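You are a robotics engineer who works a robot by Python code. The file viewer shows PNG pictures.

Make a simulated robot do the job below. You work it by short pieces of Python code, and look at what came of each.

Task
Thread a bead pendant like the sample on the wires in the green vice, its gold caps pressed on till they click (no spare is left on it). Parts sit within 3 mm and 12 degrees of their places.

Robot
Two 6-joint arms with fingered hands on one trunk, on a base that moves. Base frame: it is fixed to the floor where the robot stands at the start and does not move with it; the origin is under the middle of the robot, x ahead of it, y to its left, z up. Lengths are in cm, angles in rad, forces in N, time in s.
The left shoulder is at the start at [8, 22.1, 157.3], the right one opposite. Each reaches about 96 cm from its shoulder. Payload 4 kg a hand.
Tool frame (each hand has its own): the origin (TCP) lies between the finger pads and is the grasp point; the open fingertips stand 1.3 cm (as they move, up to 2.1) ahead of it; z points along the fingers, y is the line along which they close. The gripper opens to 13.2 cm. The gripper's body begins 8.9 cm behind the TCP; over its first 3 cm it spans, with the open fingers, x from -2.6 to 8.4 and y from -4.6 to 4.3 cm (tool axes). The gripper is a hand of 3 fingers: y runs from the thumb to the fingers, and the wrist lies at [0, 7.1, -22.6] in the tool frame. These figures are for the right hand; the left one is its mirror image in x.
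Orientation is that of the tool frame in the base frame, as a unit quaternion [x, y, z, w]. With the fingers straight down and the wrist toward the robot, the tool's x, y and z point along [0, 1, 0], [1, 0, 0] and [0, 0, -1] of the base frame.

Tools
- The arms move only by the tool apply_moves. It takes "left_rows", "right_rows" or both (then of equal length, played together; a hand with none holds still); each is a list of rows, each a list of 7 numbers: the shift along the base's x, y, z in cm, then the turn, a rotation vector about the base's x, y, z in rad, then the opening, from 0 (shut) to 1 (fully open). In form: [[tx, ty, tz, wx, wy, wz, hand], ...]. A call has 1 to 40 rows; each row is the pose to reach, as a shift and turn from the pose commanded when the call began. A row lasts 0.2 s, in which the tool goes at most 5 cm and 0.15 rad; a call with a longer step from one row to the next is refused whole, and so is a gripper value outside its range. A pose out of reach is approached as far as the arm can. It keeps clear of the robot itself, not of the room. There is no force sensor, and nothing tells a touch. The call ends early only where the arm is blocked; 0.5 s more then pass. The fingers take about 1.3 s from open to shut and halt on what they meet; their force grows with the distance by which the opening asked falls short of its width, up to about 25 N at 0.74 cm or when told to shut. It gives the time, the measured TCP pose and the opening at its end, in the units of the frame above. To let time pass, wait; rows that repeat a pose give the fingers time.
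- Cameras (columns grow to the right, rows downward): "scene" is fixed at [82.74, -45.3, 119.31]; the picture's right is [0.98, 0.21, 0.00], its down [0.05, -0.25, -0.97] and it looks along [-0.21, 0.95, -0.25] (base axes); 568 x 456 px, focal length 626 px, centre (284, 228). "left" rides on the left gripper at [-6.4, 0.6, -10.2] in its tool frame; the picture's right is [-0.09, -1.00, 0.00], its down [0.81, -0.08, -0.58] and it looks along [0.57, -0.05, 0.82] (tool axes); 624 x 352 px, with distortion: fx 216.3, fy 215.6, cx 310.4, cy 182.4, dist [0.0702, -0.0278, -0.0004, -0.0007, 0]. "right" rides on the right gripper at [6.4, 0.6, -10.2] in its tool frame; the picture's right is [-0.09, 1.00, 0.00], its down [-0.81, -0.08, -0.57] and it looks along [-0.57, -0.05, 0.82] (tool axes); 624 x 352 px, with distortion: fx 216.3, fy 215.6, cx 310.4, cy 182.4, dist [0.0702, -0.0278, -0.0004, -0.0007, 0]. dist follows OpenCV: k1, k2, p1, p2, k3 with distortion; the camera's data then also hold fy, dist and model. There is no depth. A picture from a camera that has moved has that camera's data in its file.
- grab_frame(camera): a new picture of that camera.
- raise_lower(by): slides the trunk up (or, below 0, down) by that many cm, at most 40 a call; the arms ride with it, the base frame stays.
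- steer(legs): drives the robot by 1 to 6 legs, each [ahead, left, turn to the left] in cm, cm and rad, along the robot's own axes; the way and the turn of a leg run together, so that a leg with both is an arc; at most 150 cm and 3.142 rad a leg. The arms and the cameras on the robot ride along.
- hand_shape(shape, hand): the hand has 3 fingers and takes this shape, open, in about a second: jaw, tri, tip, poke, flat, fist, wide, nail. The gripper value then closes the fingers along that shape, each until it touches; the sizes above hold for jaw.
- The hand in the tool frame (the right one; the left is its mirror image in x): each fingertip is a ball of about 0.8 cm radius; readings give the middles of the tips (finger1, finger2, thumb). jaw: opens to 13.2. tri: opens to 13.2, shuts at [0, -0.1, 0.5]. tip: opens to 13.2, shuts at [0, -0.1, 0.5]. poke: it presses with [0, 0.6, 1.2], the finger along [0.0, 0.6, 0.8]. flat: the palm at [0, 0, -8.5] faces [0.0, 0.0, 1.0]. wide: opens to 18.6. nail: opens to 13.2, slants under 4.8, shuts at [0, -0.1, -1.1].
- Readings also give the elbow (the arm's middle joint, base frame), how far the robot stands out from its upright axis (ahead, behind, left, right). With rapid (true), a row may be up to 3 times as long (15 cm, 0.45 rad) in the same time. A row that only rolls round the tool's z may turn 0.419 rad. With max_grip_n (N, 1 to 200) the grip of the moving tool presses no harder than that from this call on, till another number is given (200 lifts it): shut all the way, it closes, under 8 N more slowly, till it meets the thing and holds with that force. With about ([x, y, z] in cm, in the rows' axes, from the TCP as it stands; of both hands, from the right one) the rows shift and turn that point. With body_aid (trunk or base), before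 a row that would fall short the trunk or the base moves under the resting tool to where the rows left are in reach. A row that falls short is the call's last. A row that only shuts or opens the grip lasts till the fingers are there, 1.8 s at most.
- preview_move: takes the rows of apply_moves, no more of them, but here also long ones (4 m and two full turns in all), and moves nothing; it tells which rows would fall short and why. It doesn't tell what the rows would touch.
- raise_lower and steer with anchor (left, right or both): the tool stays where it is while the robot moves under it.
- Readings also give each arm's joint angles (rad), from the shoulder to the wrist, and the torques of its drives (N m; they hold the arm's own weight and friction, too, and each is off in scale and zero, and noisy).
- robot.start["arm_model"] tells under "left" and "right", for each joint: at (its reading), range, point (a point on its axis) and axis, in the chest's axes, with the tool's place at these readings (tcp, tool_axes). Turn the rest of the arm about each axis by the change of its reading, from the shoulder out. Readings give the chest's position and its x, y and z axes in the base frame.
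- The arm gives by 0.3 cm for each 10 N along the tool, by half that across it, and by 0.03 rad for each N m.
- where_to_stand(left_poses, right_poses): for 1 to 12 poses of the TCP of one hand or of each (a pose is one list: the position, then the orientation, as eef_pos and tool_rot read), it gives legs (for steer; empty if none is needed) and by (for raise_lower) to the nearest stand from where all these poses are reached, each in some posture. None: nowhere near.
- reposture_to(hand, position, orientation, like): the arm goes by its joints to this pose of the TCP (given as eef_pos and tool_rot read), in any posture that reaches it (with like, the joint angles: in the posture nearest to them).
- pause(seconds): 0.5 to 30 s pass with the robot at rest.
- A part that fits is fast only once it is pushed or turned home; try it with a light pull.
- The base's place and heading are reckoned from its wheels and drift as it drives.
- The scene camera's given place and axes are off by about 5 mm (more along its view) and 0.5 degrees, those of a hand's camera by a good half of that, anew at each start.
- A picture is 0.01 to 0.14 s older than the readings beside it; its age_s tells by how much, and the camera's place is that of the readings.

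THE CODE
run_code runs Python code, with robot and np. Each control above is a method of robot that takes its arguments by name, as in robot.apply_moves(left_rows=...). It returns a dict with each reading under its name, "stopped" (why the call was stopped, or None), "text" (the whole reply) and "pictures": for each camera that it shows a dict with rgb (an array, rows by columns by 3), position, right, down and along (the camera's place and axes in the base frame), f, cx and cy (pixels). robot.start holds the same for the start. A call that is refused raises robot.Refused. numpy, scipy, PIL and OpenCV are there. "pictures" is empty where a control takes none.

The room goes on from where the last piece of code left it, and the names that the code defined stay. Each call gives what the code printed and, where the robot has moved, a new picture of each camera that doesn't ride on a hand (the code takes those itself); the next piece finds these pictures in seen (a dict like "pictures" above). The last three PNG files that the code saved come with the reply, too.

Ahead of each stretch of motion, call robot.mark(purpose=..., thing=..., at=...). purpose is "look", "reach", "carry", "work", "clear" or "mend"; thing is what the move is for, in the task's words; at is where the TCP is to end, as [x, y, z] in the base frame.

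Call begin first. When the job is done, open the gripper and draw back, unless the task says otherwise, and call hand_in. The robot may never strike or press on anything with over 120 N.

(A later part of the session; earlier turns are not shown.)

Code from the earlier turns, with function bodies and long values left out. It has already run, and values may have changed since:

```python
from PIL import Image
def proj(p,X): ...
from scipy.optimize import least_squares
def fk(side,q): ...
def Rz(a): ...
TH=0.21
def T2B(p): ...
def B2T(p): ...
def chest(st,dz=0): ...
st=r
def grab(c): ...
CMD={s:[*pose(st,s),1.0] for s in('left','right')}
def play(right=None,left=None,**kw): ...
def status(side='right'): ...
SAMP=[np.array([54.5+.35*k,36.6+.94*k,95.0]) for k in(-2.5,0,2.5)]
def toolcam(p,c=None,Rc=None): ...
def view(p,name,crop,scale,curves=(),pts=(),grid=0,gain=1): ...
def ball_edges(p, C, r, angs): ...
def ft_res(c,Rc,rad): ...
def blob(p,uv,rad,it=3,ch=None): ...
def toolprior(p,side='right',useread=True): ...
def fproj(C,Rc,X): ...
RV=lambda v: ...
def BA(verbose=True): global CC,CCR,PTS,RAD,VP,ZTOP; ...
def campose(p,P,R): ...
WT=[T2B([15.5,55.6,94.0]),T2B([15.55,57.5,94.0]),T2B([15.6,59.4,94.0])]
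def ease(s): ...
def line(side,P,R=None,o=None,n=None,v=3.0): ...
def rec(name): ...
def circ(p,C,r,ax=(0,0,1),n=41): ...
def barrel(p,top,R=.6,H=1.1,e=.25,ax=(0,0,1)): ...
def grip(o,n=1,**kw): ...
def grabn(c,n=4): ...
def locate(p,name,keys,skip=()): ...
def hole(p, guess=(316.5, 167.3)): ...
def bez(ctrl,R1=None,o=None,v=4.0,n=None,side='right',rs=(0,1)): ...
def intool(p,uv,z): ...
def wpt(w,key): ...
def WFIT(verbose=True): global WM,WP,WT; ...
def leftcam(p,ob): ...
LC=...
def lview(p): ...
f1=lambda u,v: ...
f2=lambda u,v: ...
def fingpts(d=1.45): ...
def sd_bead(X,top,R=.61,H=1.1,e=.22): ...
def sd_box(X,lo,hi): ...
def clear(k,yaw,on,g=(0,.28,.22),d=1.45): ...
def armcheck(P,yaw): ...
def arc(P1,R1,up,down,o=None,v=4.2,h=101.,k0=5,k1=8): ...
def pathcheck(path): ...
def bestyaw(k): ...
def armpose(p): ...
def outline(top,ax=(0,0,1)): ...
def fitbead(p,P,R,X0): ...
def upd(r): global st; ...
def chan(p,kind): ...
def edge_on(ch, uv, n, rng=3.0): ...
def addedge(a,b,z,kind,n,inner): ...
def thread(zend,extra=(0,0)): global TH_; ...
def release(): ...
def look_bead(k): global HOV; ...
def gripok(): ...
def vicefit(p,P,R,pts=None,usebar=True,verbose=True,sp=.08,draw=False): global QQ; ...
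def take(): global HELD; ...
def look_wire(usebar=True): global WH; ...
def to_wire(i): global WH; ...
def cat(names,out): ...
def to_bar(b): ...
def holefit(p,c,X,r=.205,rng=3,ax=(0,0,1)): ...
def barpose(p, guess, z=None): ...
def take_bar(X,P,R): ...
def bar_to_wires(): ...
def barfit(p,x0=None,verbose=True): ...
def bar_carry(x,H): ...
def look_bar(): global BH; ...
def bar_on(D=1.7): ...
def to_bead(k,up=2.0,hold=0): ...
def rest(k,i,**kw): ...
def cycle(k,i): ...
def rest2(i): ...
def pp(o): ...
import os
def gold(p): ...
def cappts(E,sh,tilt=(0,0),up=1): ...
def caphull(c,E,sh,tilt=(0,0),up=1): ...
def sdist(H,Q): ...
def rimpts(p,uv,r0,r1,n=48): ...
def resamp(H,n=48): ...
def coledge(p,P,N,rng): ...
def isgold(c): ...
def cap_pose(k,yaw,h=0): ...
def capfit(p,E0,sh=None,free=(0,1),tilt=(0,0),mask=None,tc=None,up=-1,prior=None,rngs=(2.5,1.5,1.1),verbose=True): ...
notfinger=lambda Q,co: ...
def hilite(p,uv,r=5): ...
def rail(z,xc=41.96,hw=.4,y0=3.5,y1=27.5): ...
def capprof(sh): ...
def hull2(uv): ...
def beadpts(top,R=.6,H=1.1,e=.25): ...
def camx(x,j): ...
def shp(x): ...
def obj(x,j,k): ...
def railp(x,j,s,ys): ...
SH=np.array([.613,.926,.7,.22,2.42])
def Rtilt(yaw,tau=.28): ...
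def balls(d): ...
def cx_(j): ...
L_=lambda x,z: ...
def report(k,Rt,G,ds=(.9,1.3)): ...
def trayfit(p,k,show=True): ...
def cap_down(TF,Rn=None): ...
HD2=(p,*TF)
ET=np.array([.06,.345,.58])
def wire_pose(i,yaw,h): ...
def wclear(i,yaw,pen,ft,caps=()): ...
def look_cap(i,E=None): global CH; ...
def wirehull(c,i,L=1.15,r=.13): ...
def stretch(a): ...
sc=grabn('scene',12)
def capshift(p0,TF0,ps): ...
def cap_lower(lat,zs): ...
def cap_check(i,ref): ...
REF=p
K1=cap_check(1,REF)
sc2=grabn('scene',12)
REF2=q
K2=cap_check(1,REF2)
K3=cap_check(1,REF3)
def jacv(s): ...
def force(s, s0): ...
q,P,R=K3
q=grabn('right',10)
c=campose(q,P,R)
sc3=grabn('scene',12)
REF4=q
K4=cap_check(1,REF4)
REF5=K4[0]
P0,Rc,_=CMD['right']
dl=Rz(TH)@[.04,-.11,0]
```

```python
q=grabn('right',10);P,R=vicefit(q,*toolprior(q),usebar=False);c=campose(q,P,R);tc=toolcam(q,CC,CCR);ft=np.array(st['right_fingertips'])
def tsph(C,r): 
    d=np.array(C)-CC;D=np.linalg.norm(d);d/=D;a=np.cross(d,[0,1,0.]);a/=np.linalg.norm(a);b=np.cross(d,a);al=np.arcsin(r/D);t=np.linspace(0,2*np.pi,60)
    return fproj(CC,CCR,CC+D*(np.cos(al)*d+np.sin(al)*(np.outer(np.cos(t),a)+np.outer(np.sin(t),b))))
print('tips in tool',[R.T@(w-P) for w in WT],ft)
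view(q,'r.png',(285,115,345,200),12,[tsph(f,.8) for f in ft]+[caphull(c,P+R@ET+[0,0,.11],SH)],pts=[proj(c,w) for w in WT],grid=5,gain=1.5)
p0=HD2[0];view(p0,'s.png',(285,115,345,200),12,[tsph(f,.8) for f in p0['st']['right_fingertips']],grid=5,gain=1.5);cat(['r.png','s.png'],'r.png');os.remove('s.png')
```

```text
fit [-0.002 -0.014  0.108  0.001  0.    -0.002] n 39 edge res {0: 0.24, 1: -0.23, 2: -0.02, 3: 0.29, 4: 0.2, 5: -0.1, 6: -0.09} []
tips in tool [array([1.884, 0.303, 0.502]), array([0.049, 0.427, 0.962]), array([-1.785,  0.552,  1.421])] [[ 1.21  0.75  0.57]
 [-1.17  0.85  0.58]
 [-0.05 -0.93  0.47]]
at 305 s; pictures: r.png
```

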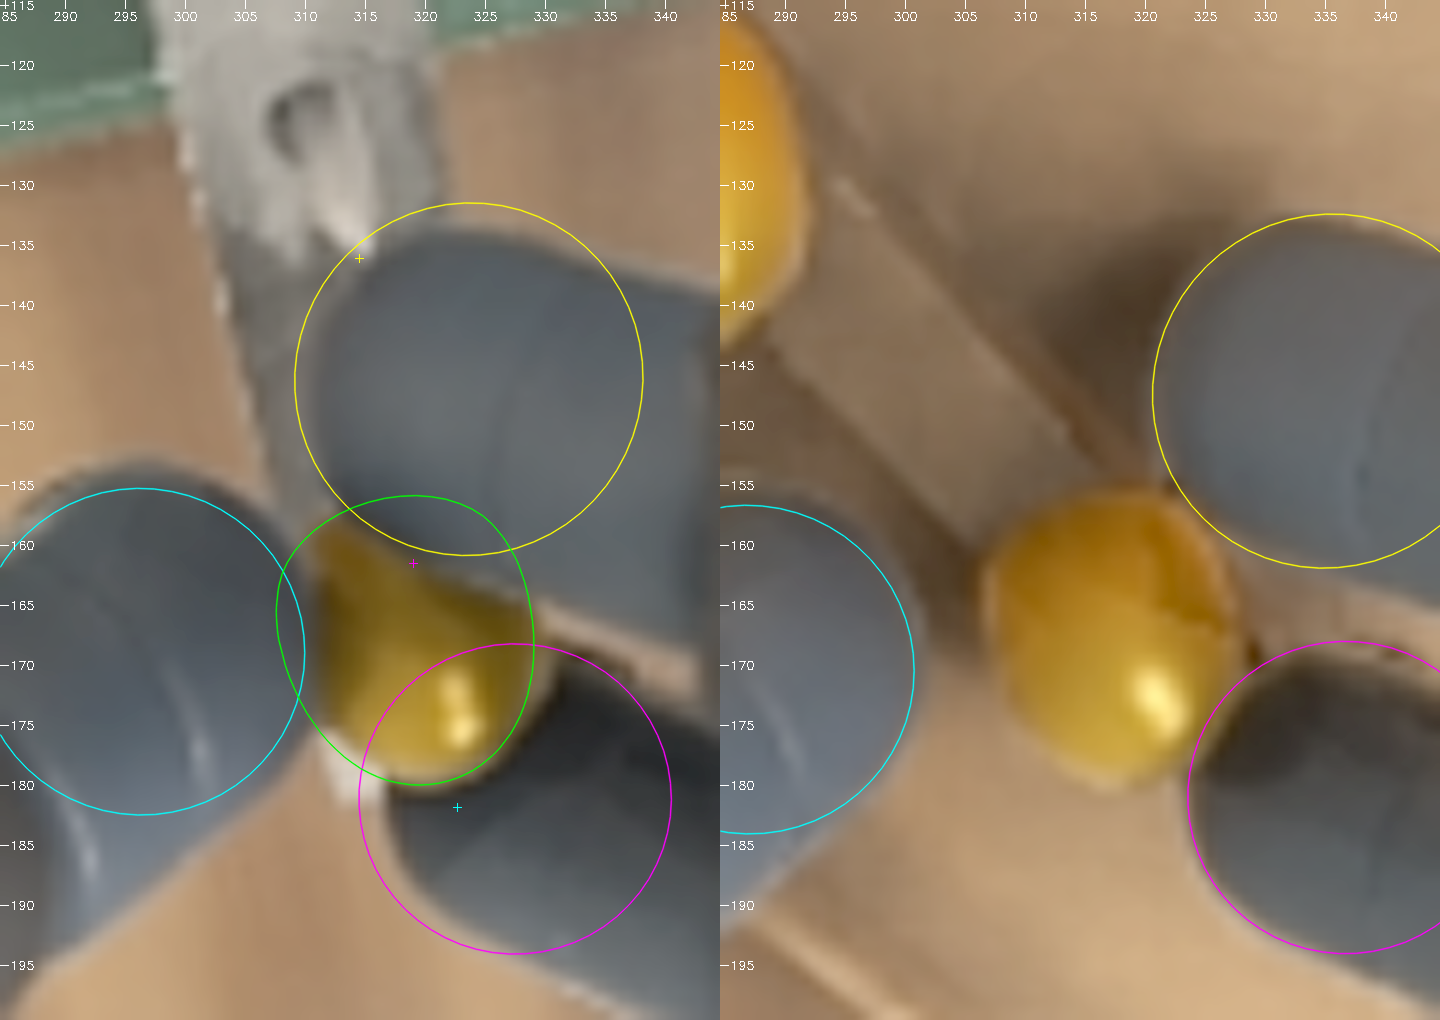

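```python
REF6=q;P0,Rc,_=CMD['right'];dl=Rz(TH)@[-.055,.16,0]
play(right=([(P0+dl+[0,0,.03],Rc),(P0+dl+[0,0,-.15],Rc),(P0+dl+[0,0,-.36],Rc)],[0]*3))
K6=cap_check(1,REF6);print(*force(st,REF['st']),st['right_joint angles'])
```

```text
hilite [322.94 174.87] [323.03  175.391] tip - waist [-0.059  0.049 -0.17 ] P-cmd [ 0.024 -0.089  0.238] [[1.22, 0.64, 0.49], [-1.17, 0.85, 0.58], [-0.05, -0.93, 0.47]] tq [-0.66, 22.29, 0.28, 7.78, -0.29, 0.34, -0.04] [-1.15, 20.8, 0.38, 6.2, -0.29, 0.51, 0.03]
[-0.396 -0.619  2.314] [ 0.255  0.493  0.    -0.123  0.041  0.009 -0.019] [-0.969, 0.628, 0.0, 1.234, -0.394, -1.403, -2.007]
at 306 s; pictures: scene, r.png
```

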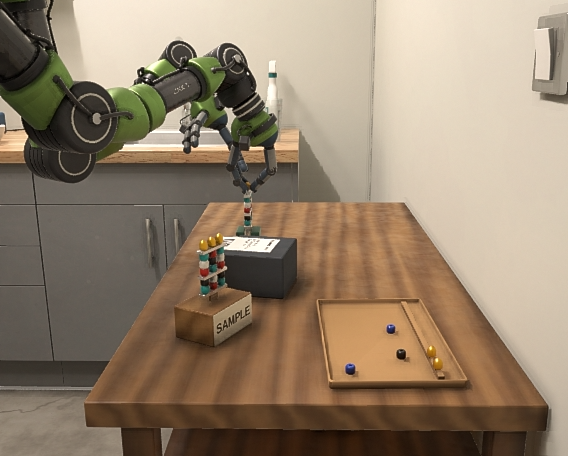

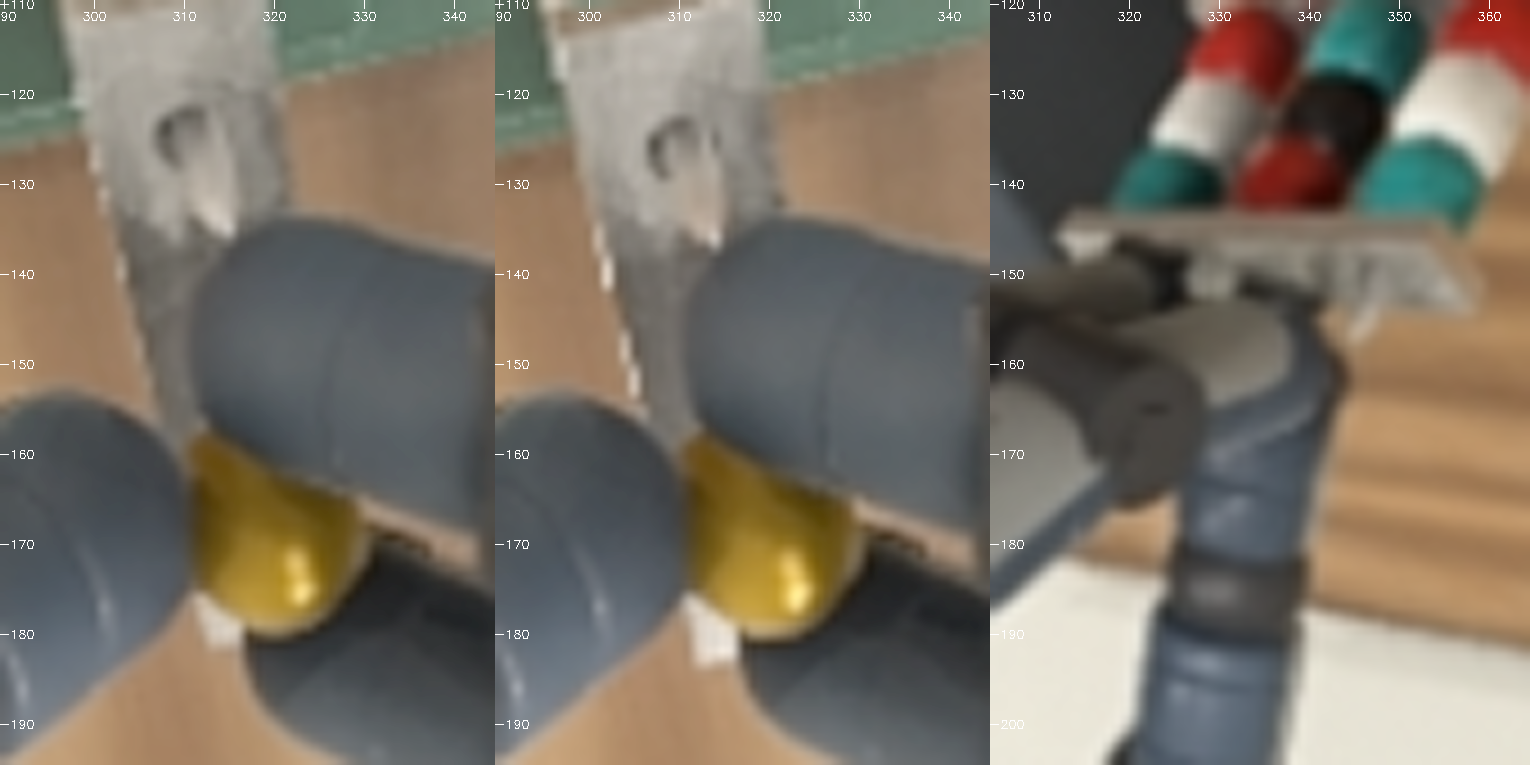

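```python
REF7=K6[0]
grip(.027)
K7=cap_check(1,REF7);print(*force(st,REF['st']),st['right_joint angles'],st['right_finger_gap'])
sc4=grabn('scene',12);Image.fromarray(np.hstack([view(z,None,(233,170,263,210),18,grid=5,gain=1.4) for z in(sc3,sc4)])).save('s.png')
```

```text
hilite [323.03  175.391] [322.335 175.457] tip - waist [-0.056  0.036 -0.1  ] P-cmd [ 0.018 -0.076  0.168] [[1.23, 0.82, 0.49], [-1.19, 0.99, 0.63], [-0.03, -1.08, 0.61]] tq [-1.15, 20.8, 0.38, 6.2, -0.29, 0.51, 0.03] [-1.42, 20.23, 0.4, 6.57, -0.18, 0.37, 0.02]
[ 0.548 -0.19   1.494] [ 0.325 -0.221  0.02   0.06   0.035  0.006  0.001] [-0.969, 0.628, 0.0, 1.232, -0.394, -1.403, -2.007] 0.22
at 308 s; pictures: scene, r.png, s.png
```

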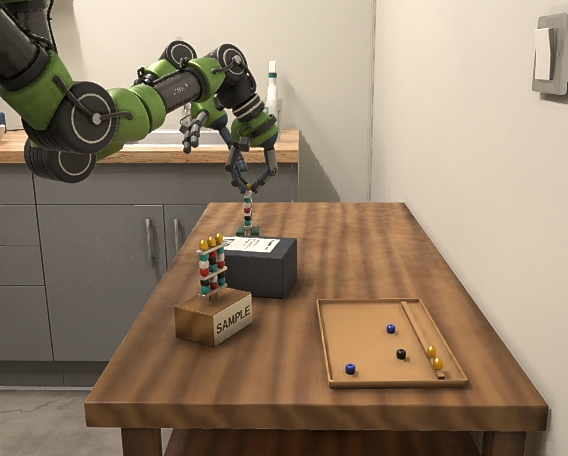

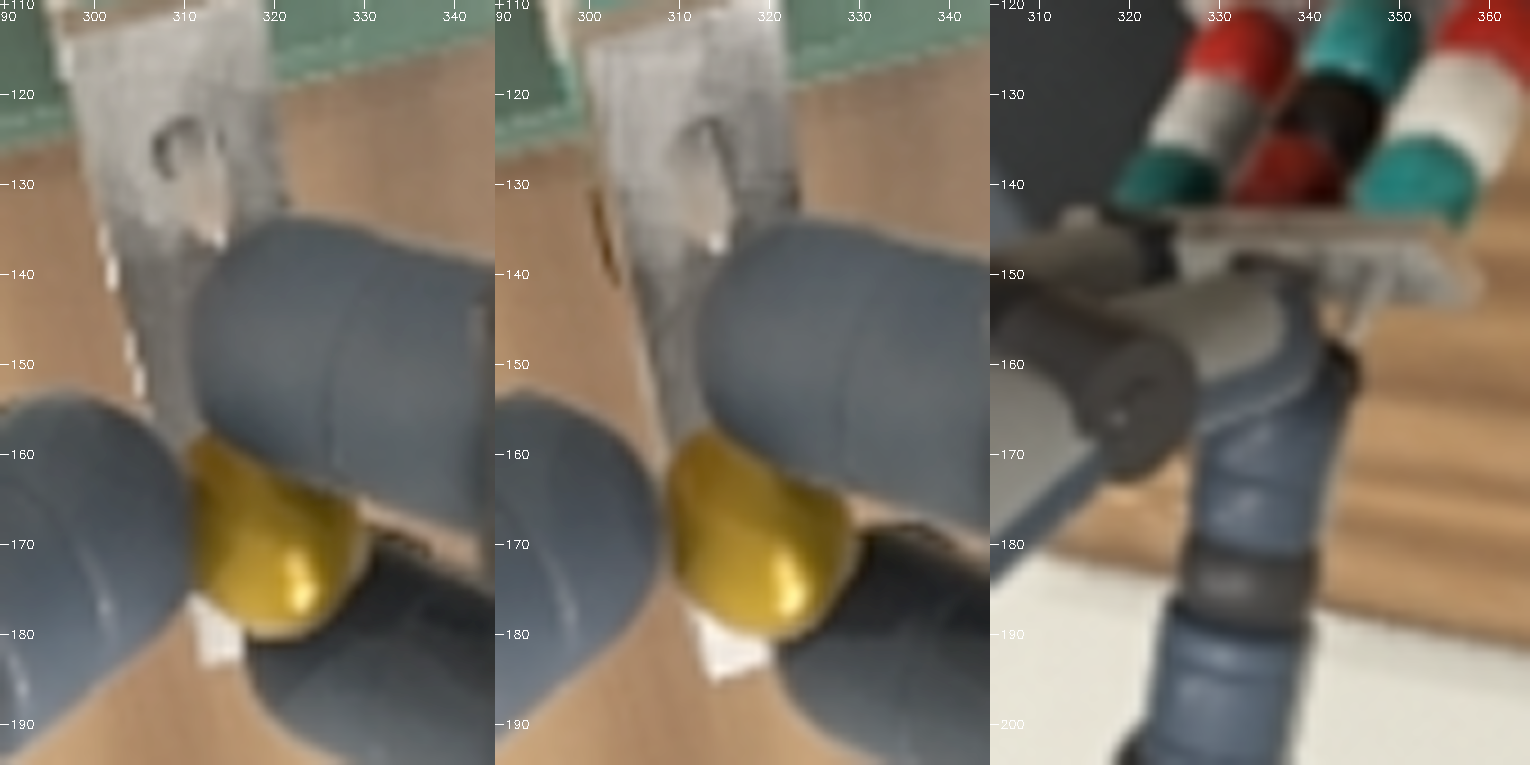

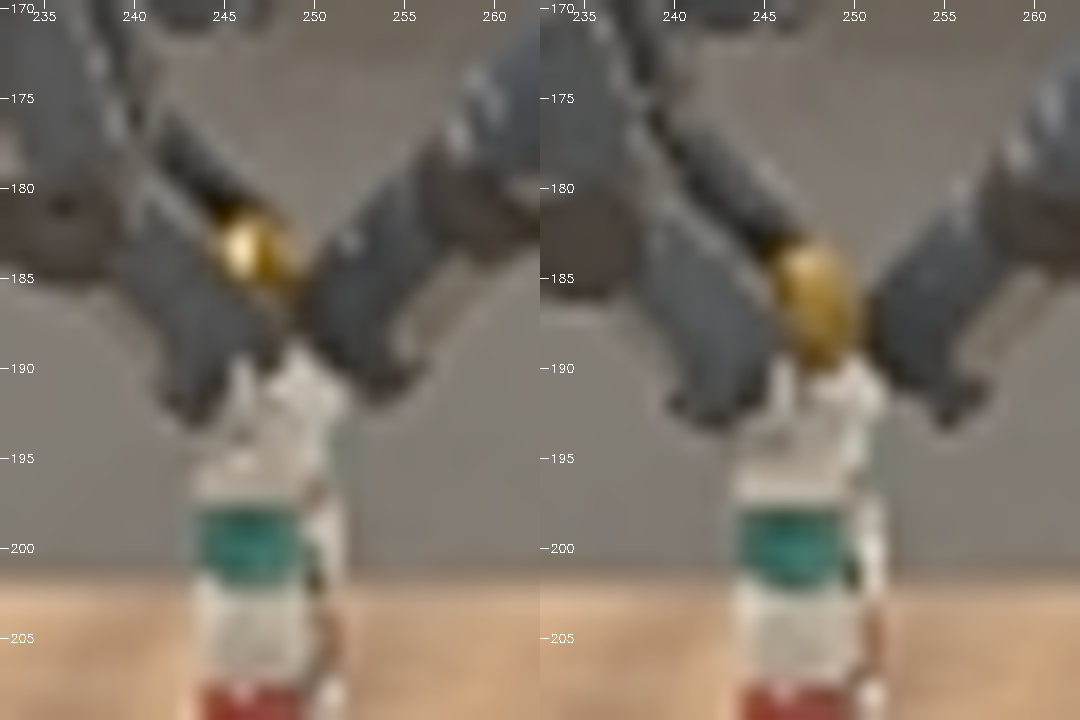

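```python
q=grabn('right',10);P,R=vicefit(q,*toolprior(q),usebar=False);c=campose(q,P,R);K7=(q,P,R)
mk=lambda Q,co:(((Q[:,1]>158)&(Q[:,0]<317))|(Q[:,1]>166))
for free in((0,1),(0,1,3,4)):
  for z in(.1,.2,.3):
    x,Q=capfit(q,WT[1]+[0,0,z],tc=c,up=1,mask=mk,free=free,verbose=False);print(z,Rz(-TH)@(x[:3]-WT[1]),Rz(-TH)@[x[3],x[4],0],sdist(caphull(c,x[:3],SH,x[3:]),Q).std().round(2),sdist(caphull(c,x[:3],SH,x[3:]),Q).mean().round(2))
x,Q=capfit(q,WT[1]+[0,0,.2],tc=c,up=1,mask=mk,free=(2,));print(x[:3]-WT[1])
a=view(q,None,(298,148,338,188),18,[caphull(c,x[:3],SH)],pts=list(Q),grid=5,gain=1.6)
l=grabn('left',8);b=view(l,None,(305,135,365,175),18,grid=5,gain=1.7)
Image.fromarray(np.hstack([a,b])).save('r.png')
print(proj(sc4,WT),proj(sc4,WT[0]-[0,0,1.15]))
```

```text
fit [-0.085  0.007  0.     0.001  0.001 -0.002] n 39 edge res {0: 0.1, 1: -0.25, 2: -0.01, 3: 0.09, 4: 0.08, 5: -0.1, 6: -0.12} []
0.1 [ 0.01  -0.176  0.1  ] [0. 0. 0.] 0.53 0.01
0.2 [ 0.004 -0.276  0.2  ] [0. 0. 0.] 0.43 -0.01
0.3 [0.    0.208 0.3  ] [0. 0. 0.] 0.69 -0.03
0.1 [-0.003 -0.247  0.1  ] [-0.234  0.045  0.   ] 0.48 0.05
0.2 [-0.007 -0.357  0.2  ] [-0.219  0.056  0.   ] 0.45 0.04
0.3 [0.01  0.217 0.3  ] [0.263 0.182 0.   ] 0.75 -0.26
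cap [49.029 73.203 93.975  0.     0.   ] n 29 res mean/rms 0.11 0.46
[ 0.     0.    -0.049]
[[244.09  196.093]
 [244.98  194.155]
 [245.844 192.273]] [244.184 201.796]
at 308 s; pictures: r.png
```

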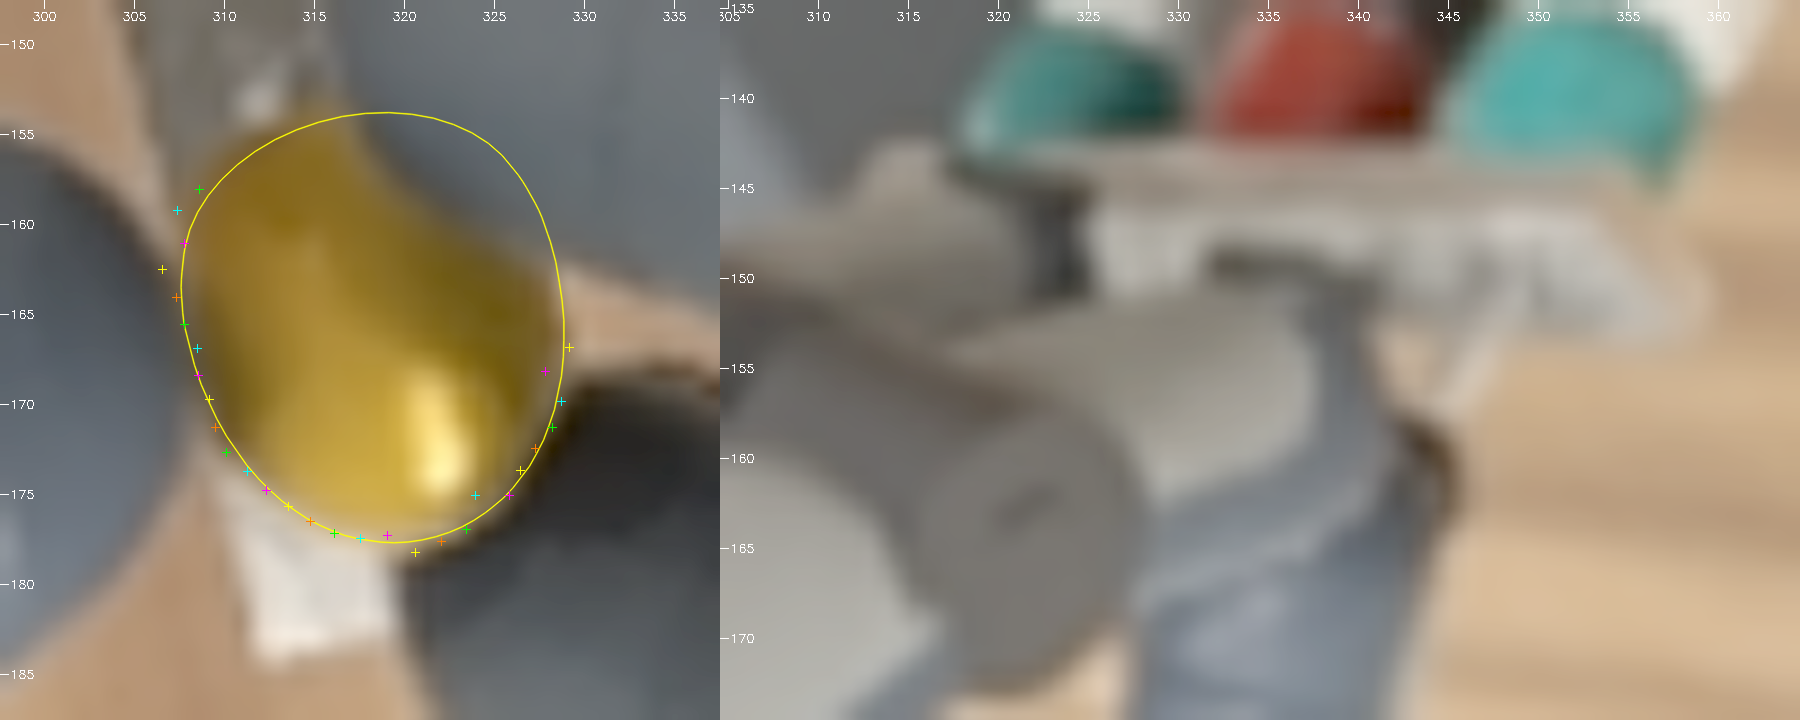

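```python
def capz(i,q=None,z0=-.05,mask=None,P=None,R=None):
    q=grabn('right',4) if q is None else q
    if P is None: P,R=vicefit(q,*toolprior(q),usebar=False,verbose=False)
    c=campose(q,P,R);x,Q=capfit(q,WT[i]+[0,0,z0],tc=c,up=1,mask=mask,free=(2,),rngs=(3.5,2,1.2),verbose=False);H_=caphull(c,x[:3],SH)
    print('t',q['st']['t'],'waist above tip %.3f'%(x[2]-WT[i][2]),'rms %.2f'%sdist(H_,Q).std(),len(Q));return q,c,H_,Q,x[2]-WT[i][2]
import time
ims=[]
for k in range(3):
    q,c,H_,Q,z=capz(1,grab('right'),mask=mk);ims.append(view(q,None,(298,140,338,188),12,[H_],grid=5,gain=1.6));time.sleep(.3)
Image.fromarray(np.hstack(ims)).save('r.png');print(K7[0]['st']['t'],q['st']['right_fingertips'])
```

```text
t 306.4 waist above tip -0.064 rms 0.61 28
t 306.4 waist above tip -0.060 rms 0.61 28
t 306.4 waist above tip -0.055 rms 0.58 28
306.4 [[1.23, 0.82, 0.49], [-1.19, 0.99, 0.63], [-0.03, -1.08, 0.61]]
at 308 s; pictures: r.png
```

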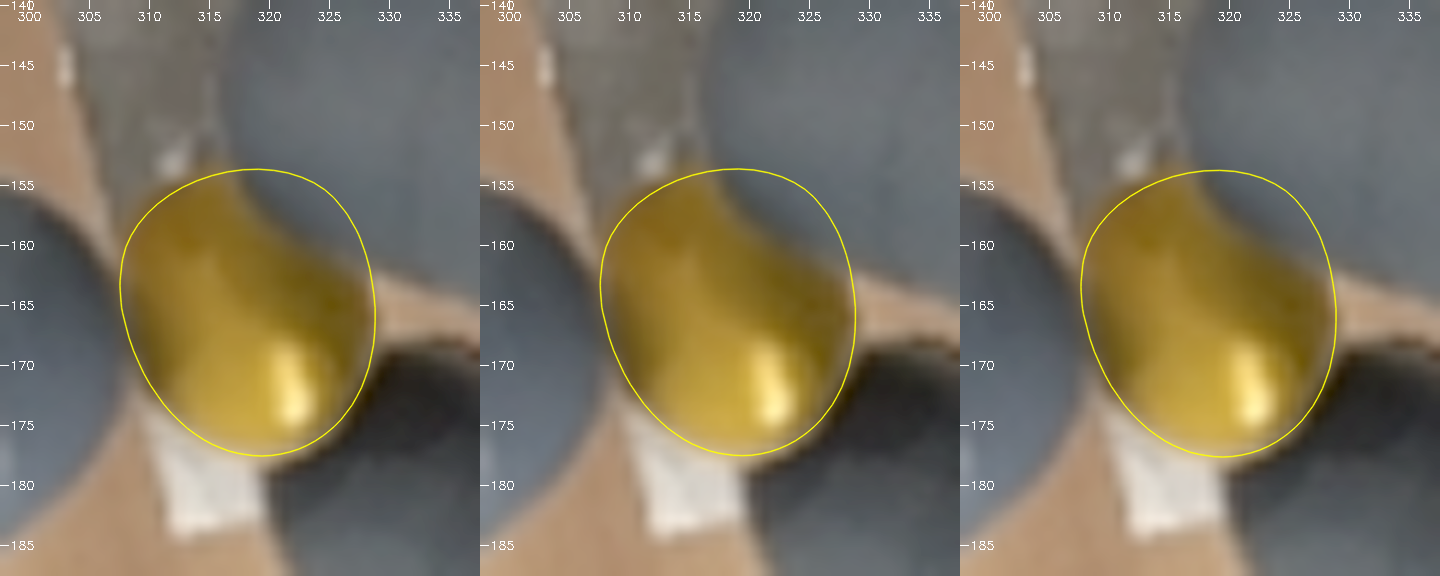

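```python
OP=.12;FBt=np.array([1.19,1.57,.5]);RBALL=.77;CTOP=.926
def press_pose(i,R,zc,off=.1):
    yv=R[:,1]*[1,1,0];yv/=np.linalg.norm(yv)
    return WT[i]+[0,0,zc+CTOP+RBALL]+off*yv-R@FBt
P0,Rc,_=CMD['right'];P1=press_pose(1,Rc,-.055)+[0,0,.5]-[0,-.05,.06];d=P1-P0;print(d)
robot.mark(purpose='work',thing='gold cap',at=list(map(float,P1-[0,0,1.3])))
path=[(P0+np.r_[d[:2]*s,z],Rc) for s,z in((0,.15),(0,.5),(0,1.3),(.1,2.1),(.45,d[2]+.35),(.85,d[2]+.25),(1,d[2]))]
play(right=(path,[.027,.08,OP,OP,OP,OP,OP]),max_grip_n=200);status()
def ballfit(q,f0,r=RBALL,arc=(95,215)):
    x=np.array(f0,float);x0=x.copy()
    for rng in(2.5,1.3):
        H_=tsph(x,r);P_,N_=resamp(H_,60);an=np.degrees(np.arctan2(N_[:,1],N_[:,0]))%360;k=(an>arc[0])&(an<arc[1]);Q,s_,ci,co=coledge(q,P_[k],N_[k],rng);ok=(s_>.02)&(ci[:,2]>ci[:,0]*.95)
        x[:2]=least_squares(lambda y:np.r_[sdist(tsph([*y,x[2]],r),Q[ok])/.4,(y-x0[:2])/.15],x[:2],loss='soft_l1',diff_step=1e-3).x
    return x
def look_press(i,zc,ref=None):
    q=grabn('right',4);P,R=vicefit(q,*toolprior(q),usebar=False,verbose=False);c=campose(q,P,R)
    b=ballfit(q,np.r_[q['st']['right_fingertips'][0][:2],.5]);_,_,H_,Q,z=capz(i,q,zc,mask=lambda Q,co:co[:,0]>co[:,2]*.98,P=P,R=R)
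    print('ball in tool',b,q['st']['right_fingertips'][0],'ball - tip (table)',Rz(-TH)@(P+R@b-WT[i]),'P-cmd',P-CMD['right'][0],'F',None if ref is None else force(q['st'],ref['st'])[0])
    l=grabn('left',3);u=H_.mean(0)
    Image.fromarray(np.hstack([view(q,None,(u[0]-35,u[1]-40,u[0]+35,u[1]+45),9,[H_,tsph(b,RBALL)],grid=10,gain=1.4),view(lview(l),None,(300,120,370,205),9,[caphull(LC,WT[i]+[0,0,z],SH)],grid=10,gain=1.2)])).save('r.png')
    return q,P,R,b,z,l
PR=look_press(1,-.055)
```

```text
[0.946 1.251 2.172]
right t 309.6 T [17.246 58.224 96.65 ] err [ 0.085  0.062 -0.002] rot [ 0.     0.004 -0.007] gap 1.6 [[1.21, 1.61, 0.54], [-1.2, 1.57, 0.5], [-0.01, -1.63, 0.41]] q [-0.963, 0.688, 0.0, 1.19, -0.391, -1.417, -2.019] chest [11.24, 33.11, 139.3]
t 309.6 waist above tip -0.267 rms 0.53 48
ball in tool [1.161 1.598 0.5  ] [1.21, 1.61, 0.54] ball - tip (table) [-0.098  0.137  2.145] P-cmd [0.016 0.04  0.047] F None
at 310 s; pictures: scene, r.png
```

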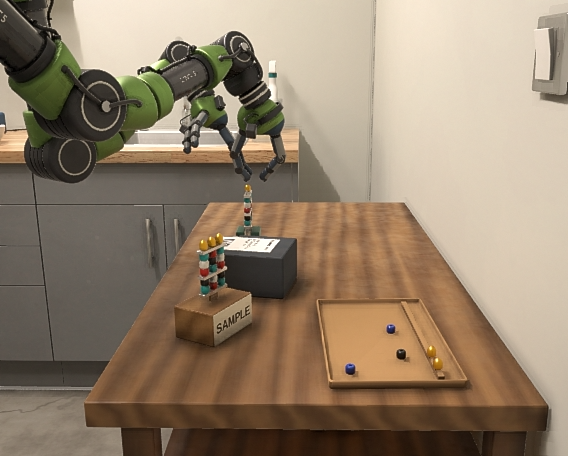

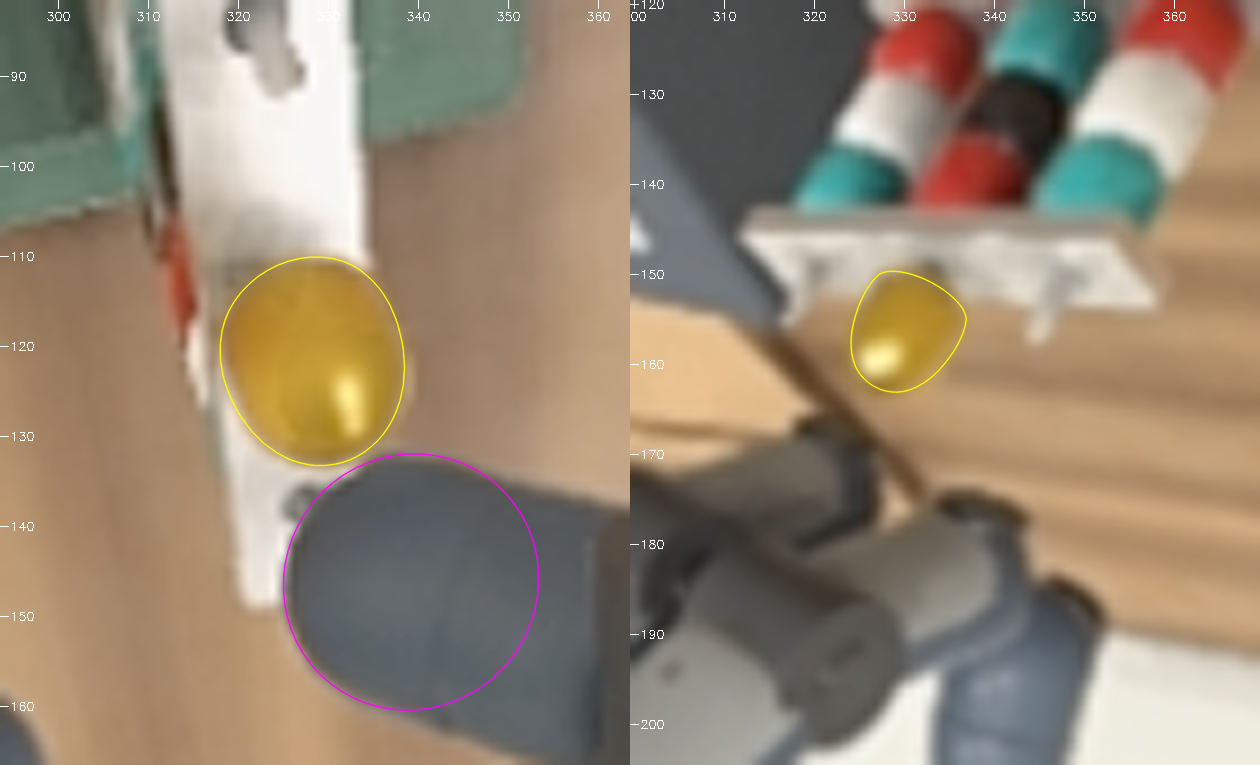

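```python
def push(lat,zs):
    P0,Rc,o=CMD['right'];dl=Rz(TH)@np.array([lat[0],lat[1],0.])
    play(right=([(P0+dl-[0,0,z],Rc) for z in zs],[o]*len(zs)))
PR0=PR;push((.02,-.14),(.15,.45,.7,.88,1.05))
PR=look_press(1,-.35,PR0[0]);print(st['right_joint torques'],PR0[0]['st']['right_joint torques'])
```

```text
t 310.9 waist above tip -0.295 rms 0.56 38
ball in tool [1.129 1.626 0.5  ] [1.21, 1.61, 0.54] ball - tip (table) [-0.177  0.081  1.49 ] P-cmd [-0.068  0.073  0.433] F [-1.551 -1.248  7.912]
[-0.31, 18.68, 0.16, 4.21, -0.39, 0.42, -0.03] [-1.22, 22.07, 0.4, 7.38, -0.41, 0.5, 0.04]
at 311 s; pictures: scene, r.png
```

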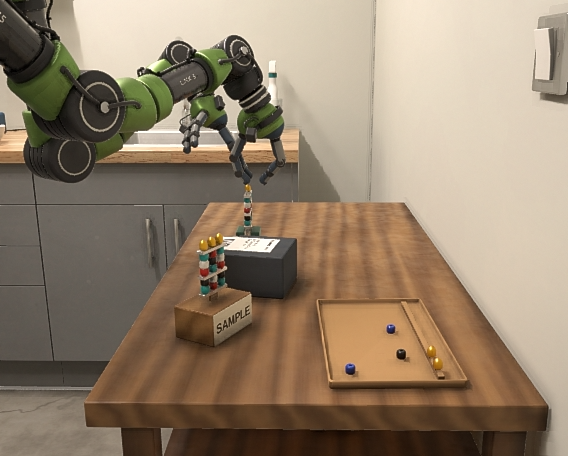

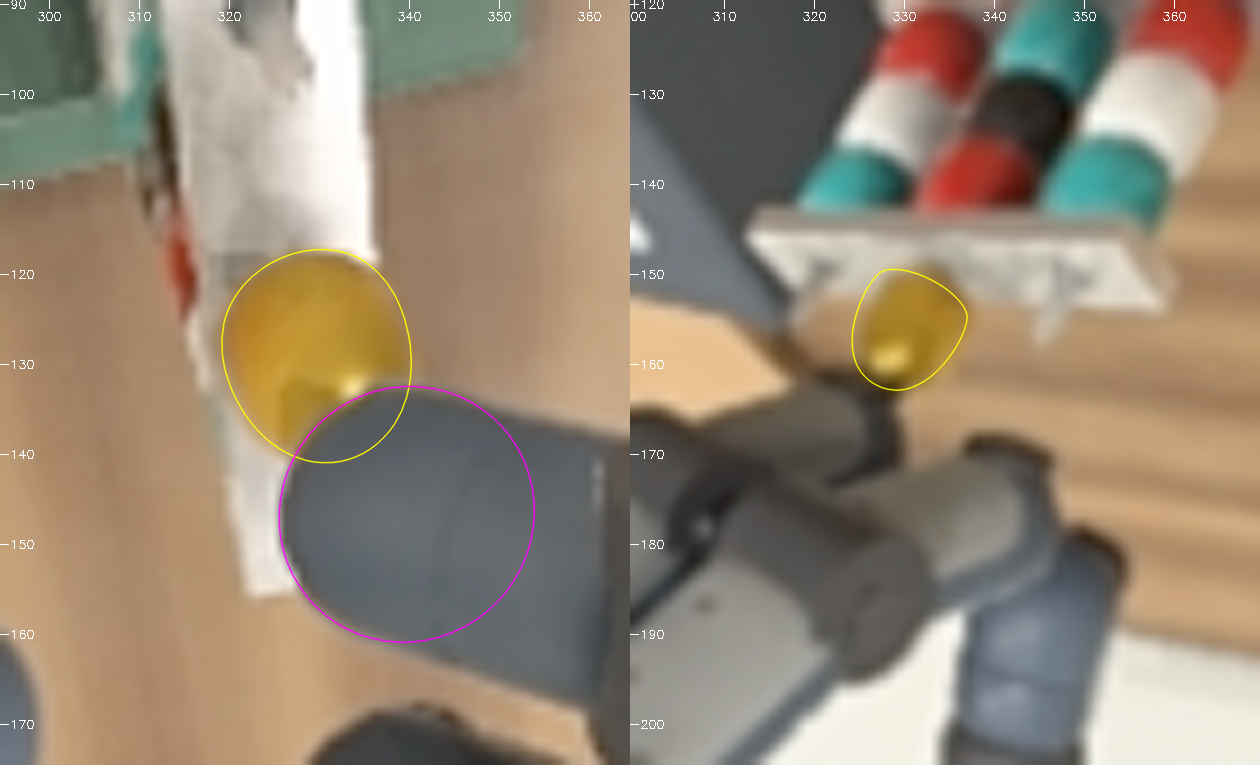

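```python
push((.08,-.05),(.2,.4))
PR=look_press(1,-.45,PR0[0]);print(st['right_joint torques'])
```

```text
t 311.8 waist above tip -0.403 rms 0.55 37
ball in tool [1.131 1.716 0.5  ] [1.21, 1.67, 0.49] ball - tip (table) [-0.198  0.075  1.37 ] P-cmd [-0.085  0.107  0.693] F [-3.179 -2.598 13.628]
[-0.35, 15.95, 0.4, 2.16, -0.51, 0.51, -0.03]
at 312 s; pictures: scene, r.png
```

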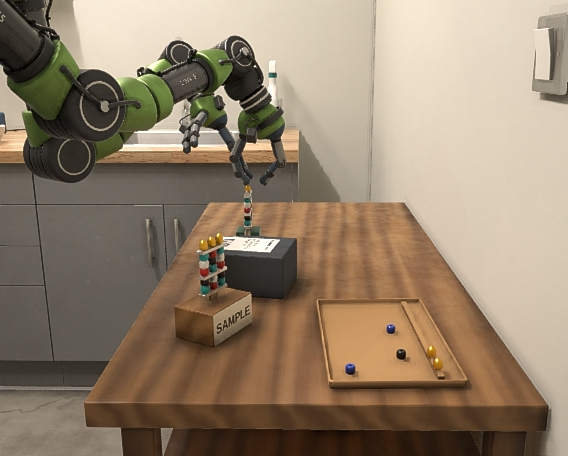

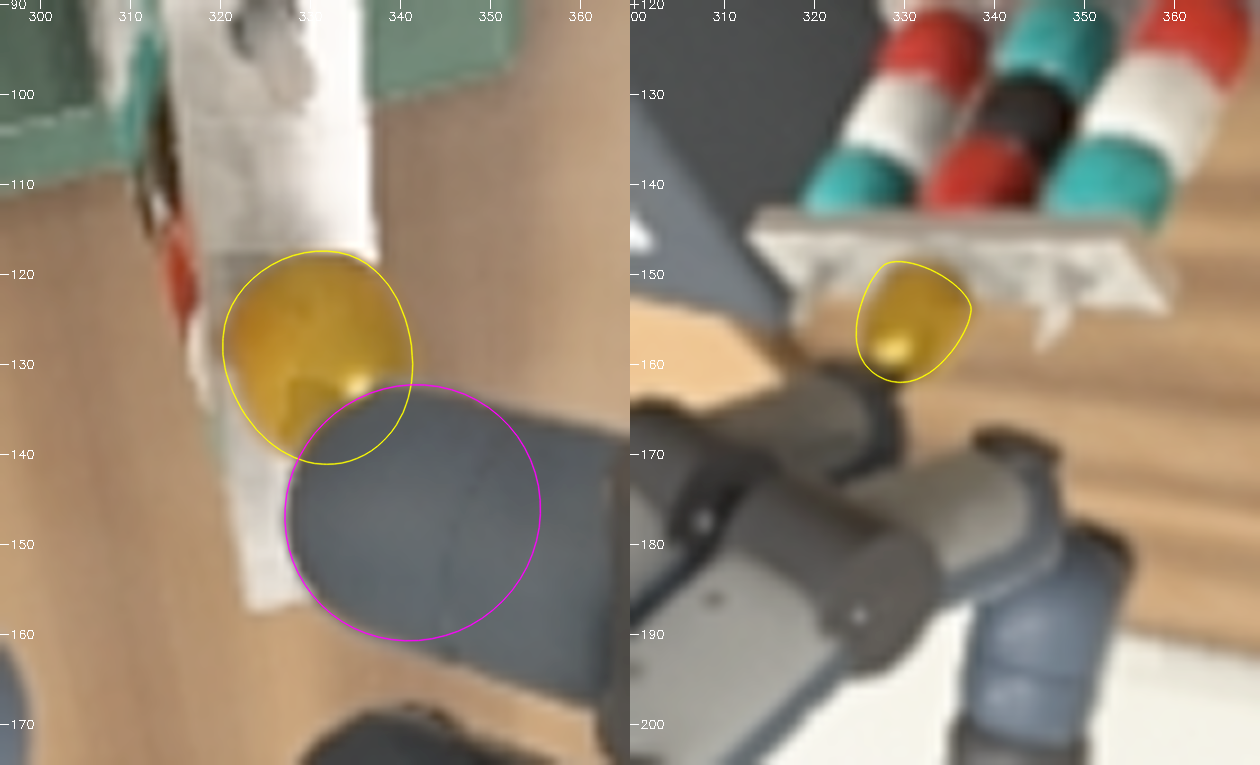

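```python
push((.1,-.02),(.2,.4))
PR=look_press(1,-.65,PR0[0]);print(st['right_joint torques'])
```

```text
t 312.5 waist above tip -0.437 rms 0.51 37
ball in tool [1.133 1.737 0.5  ] [1.21, 1.67, 0.49] ball - tip (table) [-0.194  0.03   1.39 ] P-cmd [-0.154  0.068  1.111] F [-6.022 -2.396 19.732]
[1.17, 12.41, 0.26, -0.05, -1.04, 0.48, -0.17]
at 313 s; pictures: scene, r.png
```

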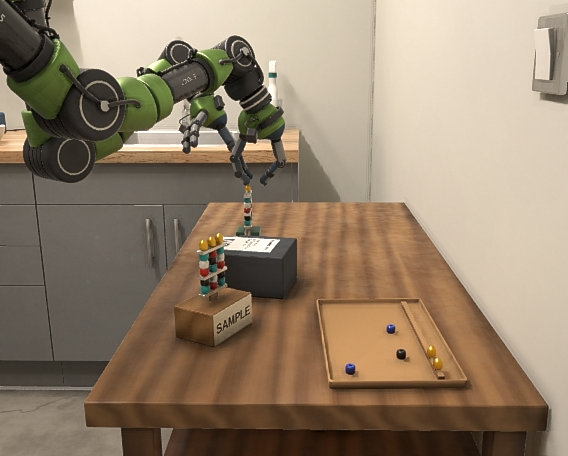

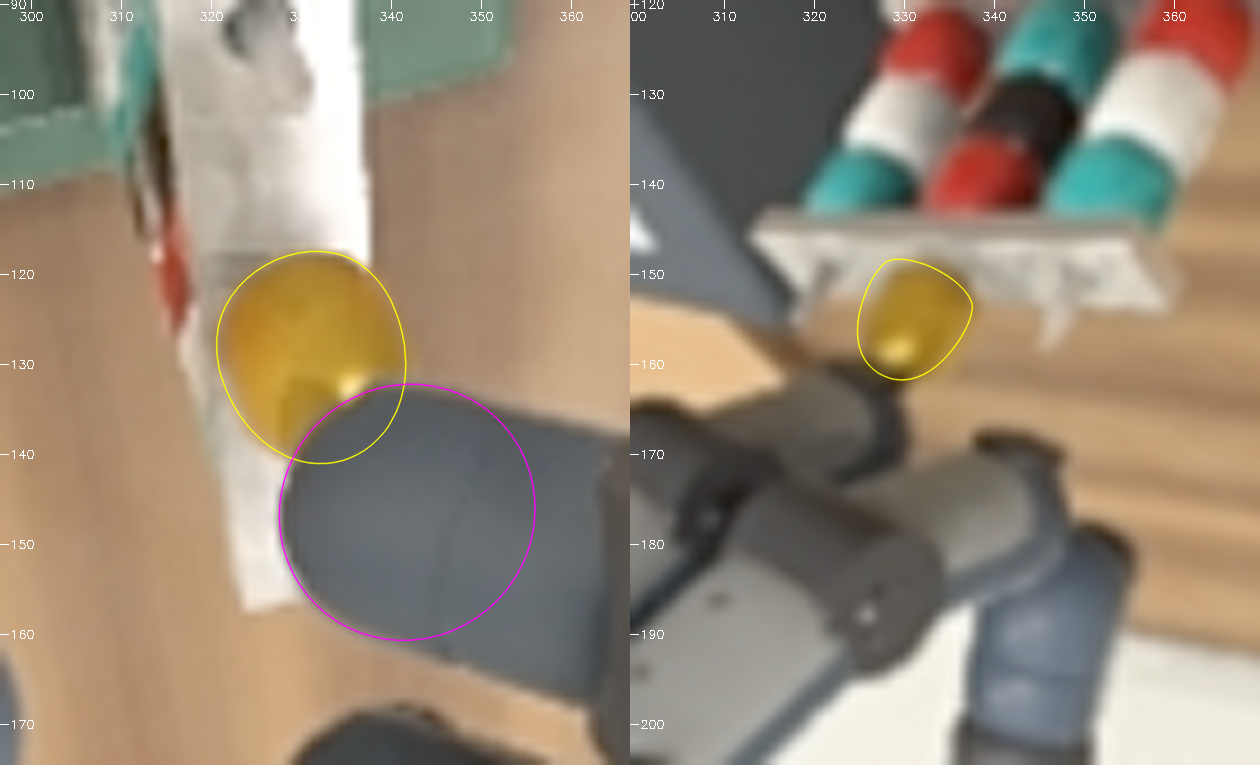

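```python
print(SAMP,[B2T(s_) for s_ in SAMP])
ims=[]
for n in ['L0','L1','L2','L3','L6','L14','R0','R3','R4','R5','R6','R7','R8','R9','R10','R11','R12','R13','R14','R15','R16','R17']:
    o=globals()[n]
    if not isinstance(o,dict): continue
    X=T2B([12,18,94]);d=X-o['position'];u=proj(o,X)
    if d@o['along']>0 and 10<u[0]<614 and 10<u[1]<342: print(n,u.round(),np.linalg.norm(d).round(1),'elev',np.degrees(np.arcsin(-d[2]/np.linalg.norm(d))).round())
scN=grabn('scene',16)
view(scN,'r.png',(190,228,234,300),15,grid=5,gain=1.15);
```

```text
[array([53.625, 34.25 , 95.   ]), array([54.5, 36.6, 95. ]), array([55.375, 38.95 , 95.   ])] [array([11.874, 18.174, 95.   ]), array([13.22, 20.29, 95.  ]), array([14.566, 22.406, 95.   ])]
L2 [236.  82.] 62.1 elev 26.0
L3 [191. 140.] 56.6 elev 9.0
L6 [191. 141.] 56.6 elev 9.0
L14 [191. 141.] 56.6 elev 9.0
at 313 s; pictures: r.png
```

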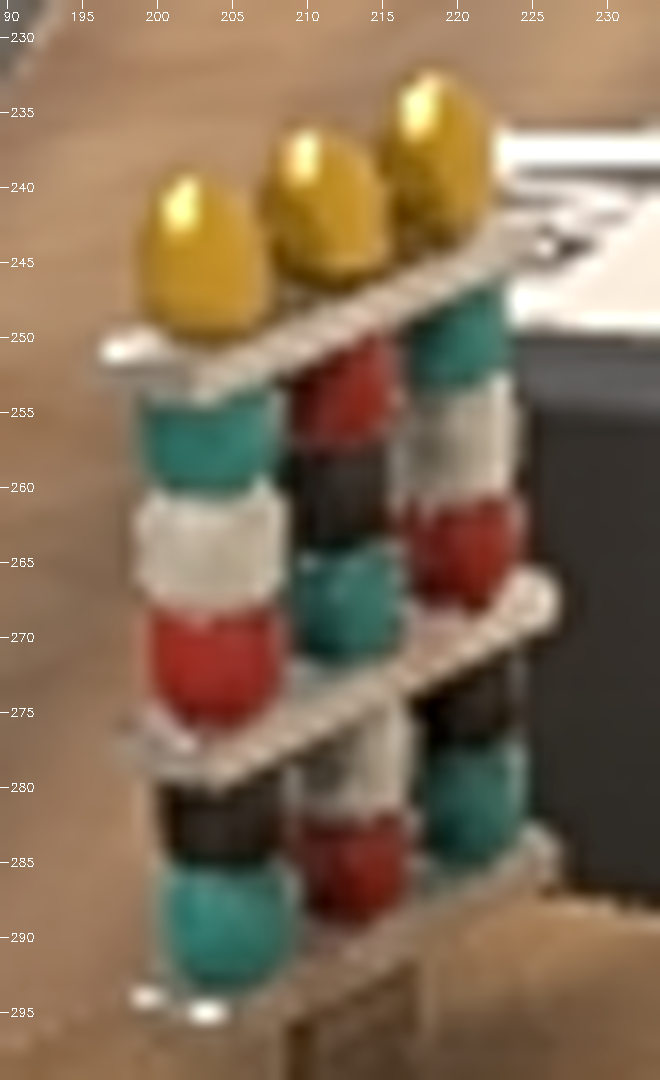

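```python
push((-.15,.04),(.1,.3,.5))
PR=look_press(1,-.5,PR0[0]);print(st['right_joint torques'])
```

```text
t 313.5 waist above tip -0.394 rms 0.58 37
ball in tool [1.126 1.628 0.5  ] [1.18, 1.62, 0.56] ball - tip (table) [-0.216  0.058  1.395] P-cmd [-0.133  0.065  1.624] F [-8.449 -6.552 29.353]
[0.82, 8.07, 0.55, -3.16, -0.87, 0.93, 0.0]
at 313 s; pictures: scene, r.png
```

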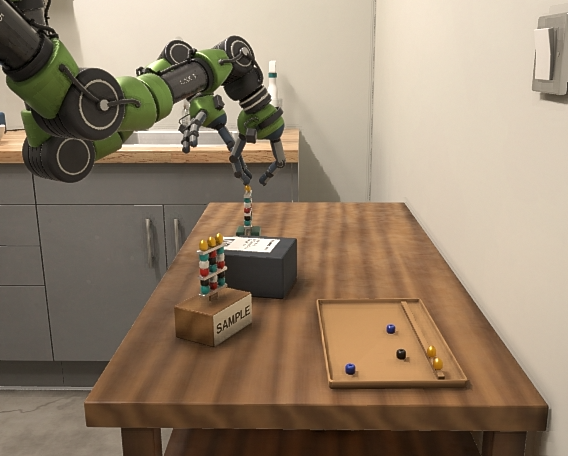

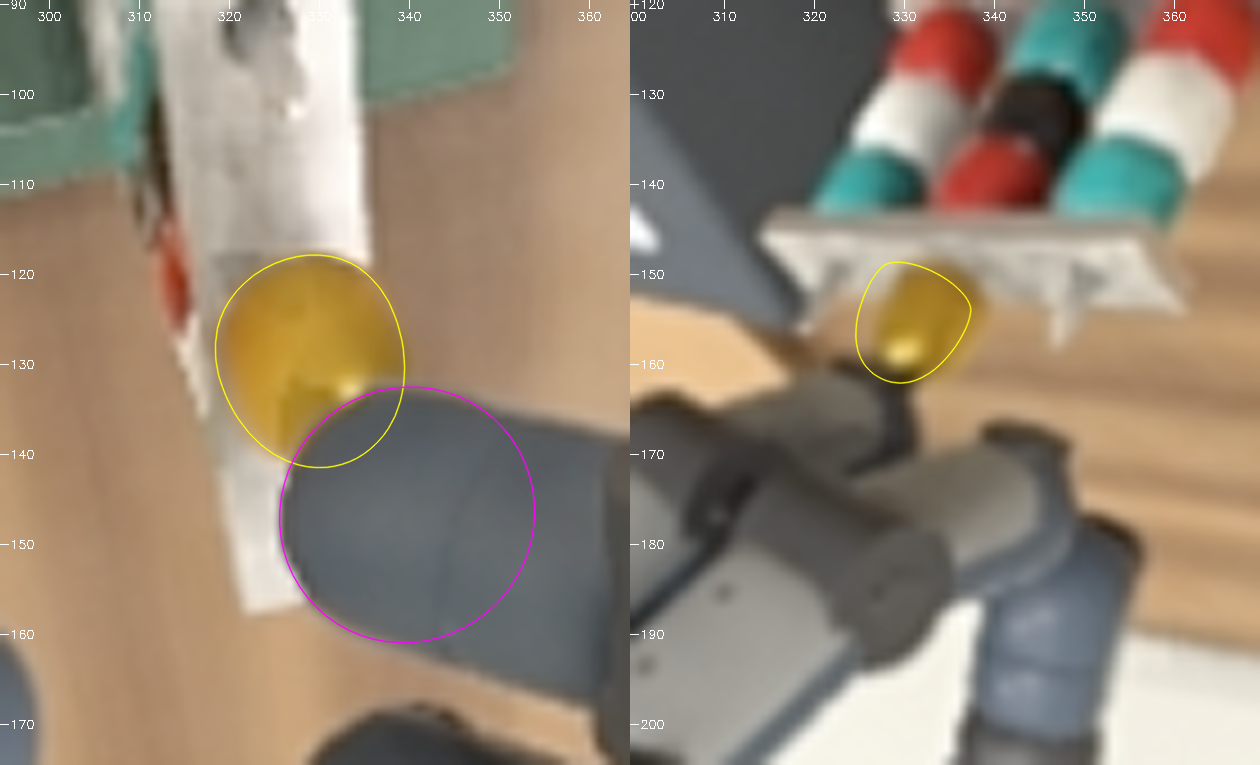

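```python
P0,Rc,o=CMD['right']
play(right=([(P0+[0,0,z],Rc) for z in(.5,1.2,1.9,2.4,2.6)],[o]*5))
PR=look_press(1,-.42,PR0[0]);print(st['right_joint torques'])
scM=grabn('scene',16);view(scM,'s.png',(233,175,263,235),18,grid=5,gain=1.2);
```

```text
t 314.9 waist above tip -0.404 rms 0.59 48
ball in tool [1.152 1.476 0.5  ] [1.22, 1.56, 0.49] ball - tip (table) [-0.018 -0.109  2.405] P-cmd [-0.058 -0.052  0.076] F [ 0.69   0.709 -0.837]
[-1.02, 22.63, 0.26, 7.46, -0.33, 0.37, -0.04]
at 315 s; pictures: scene, r.png, s.png
```

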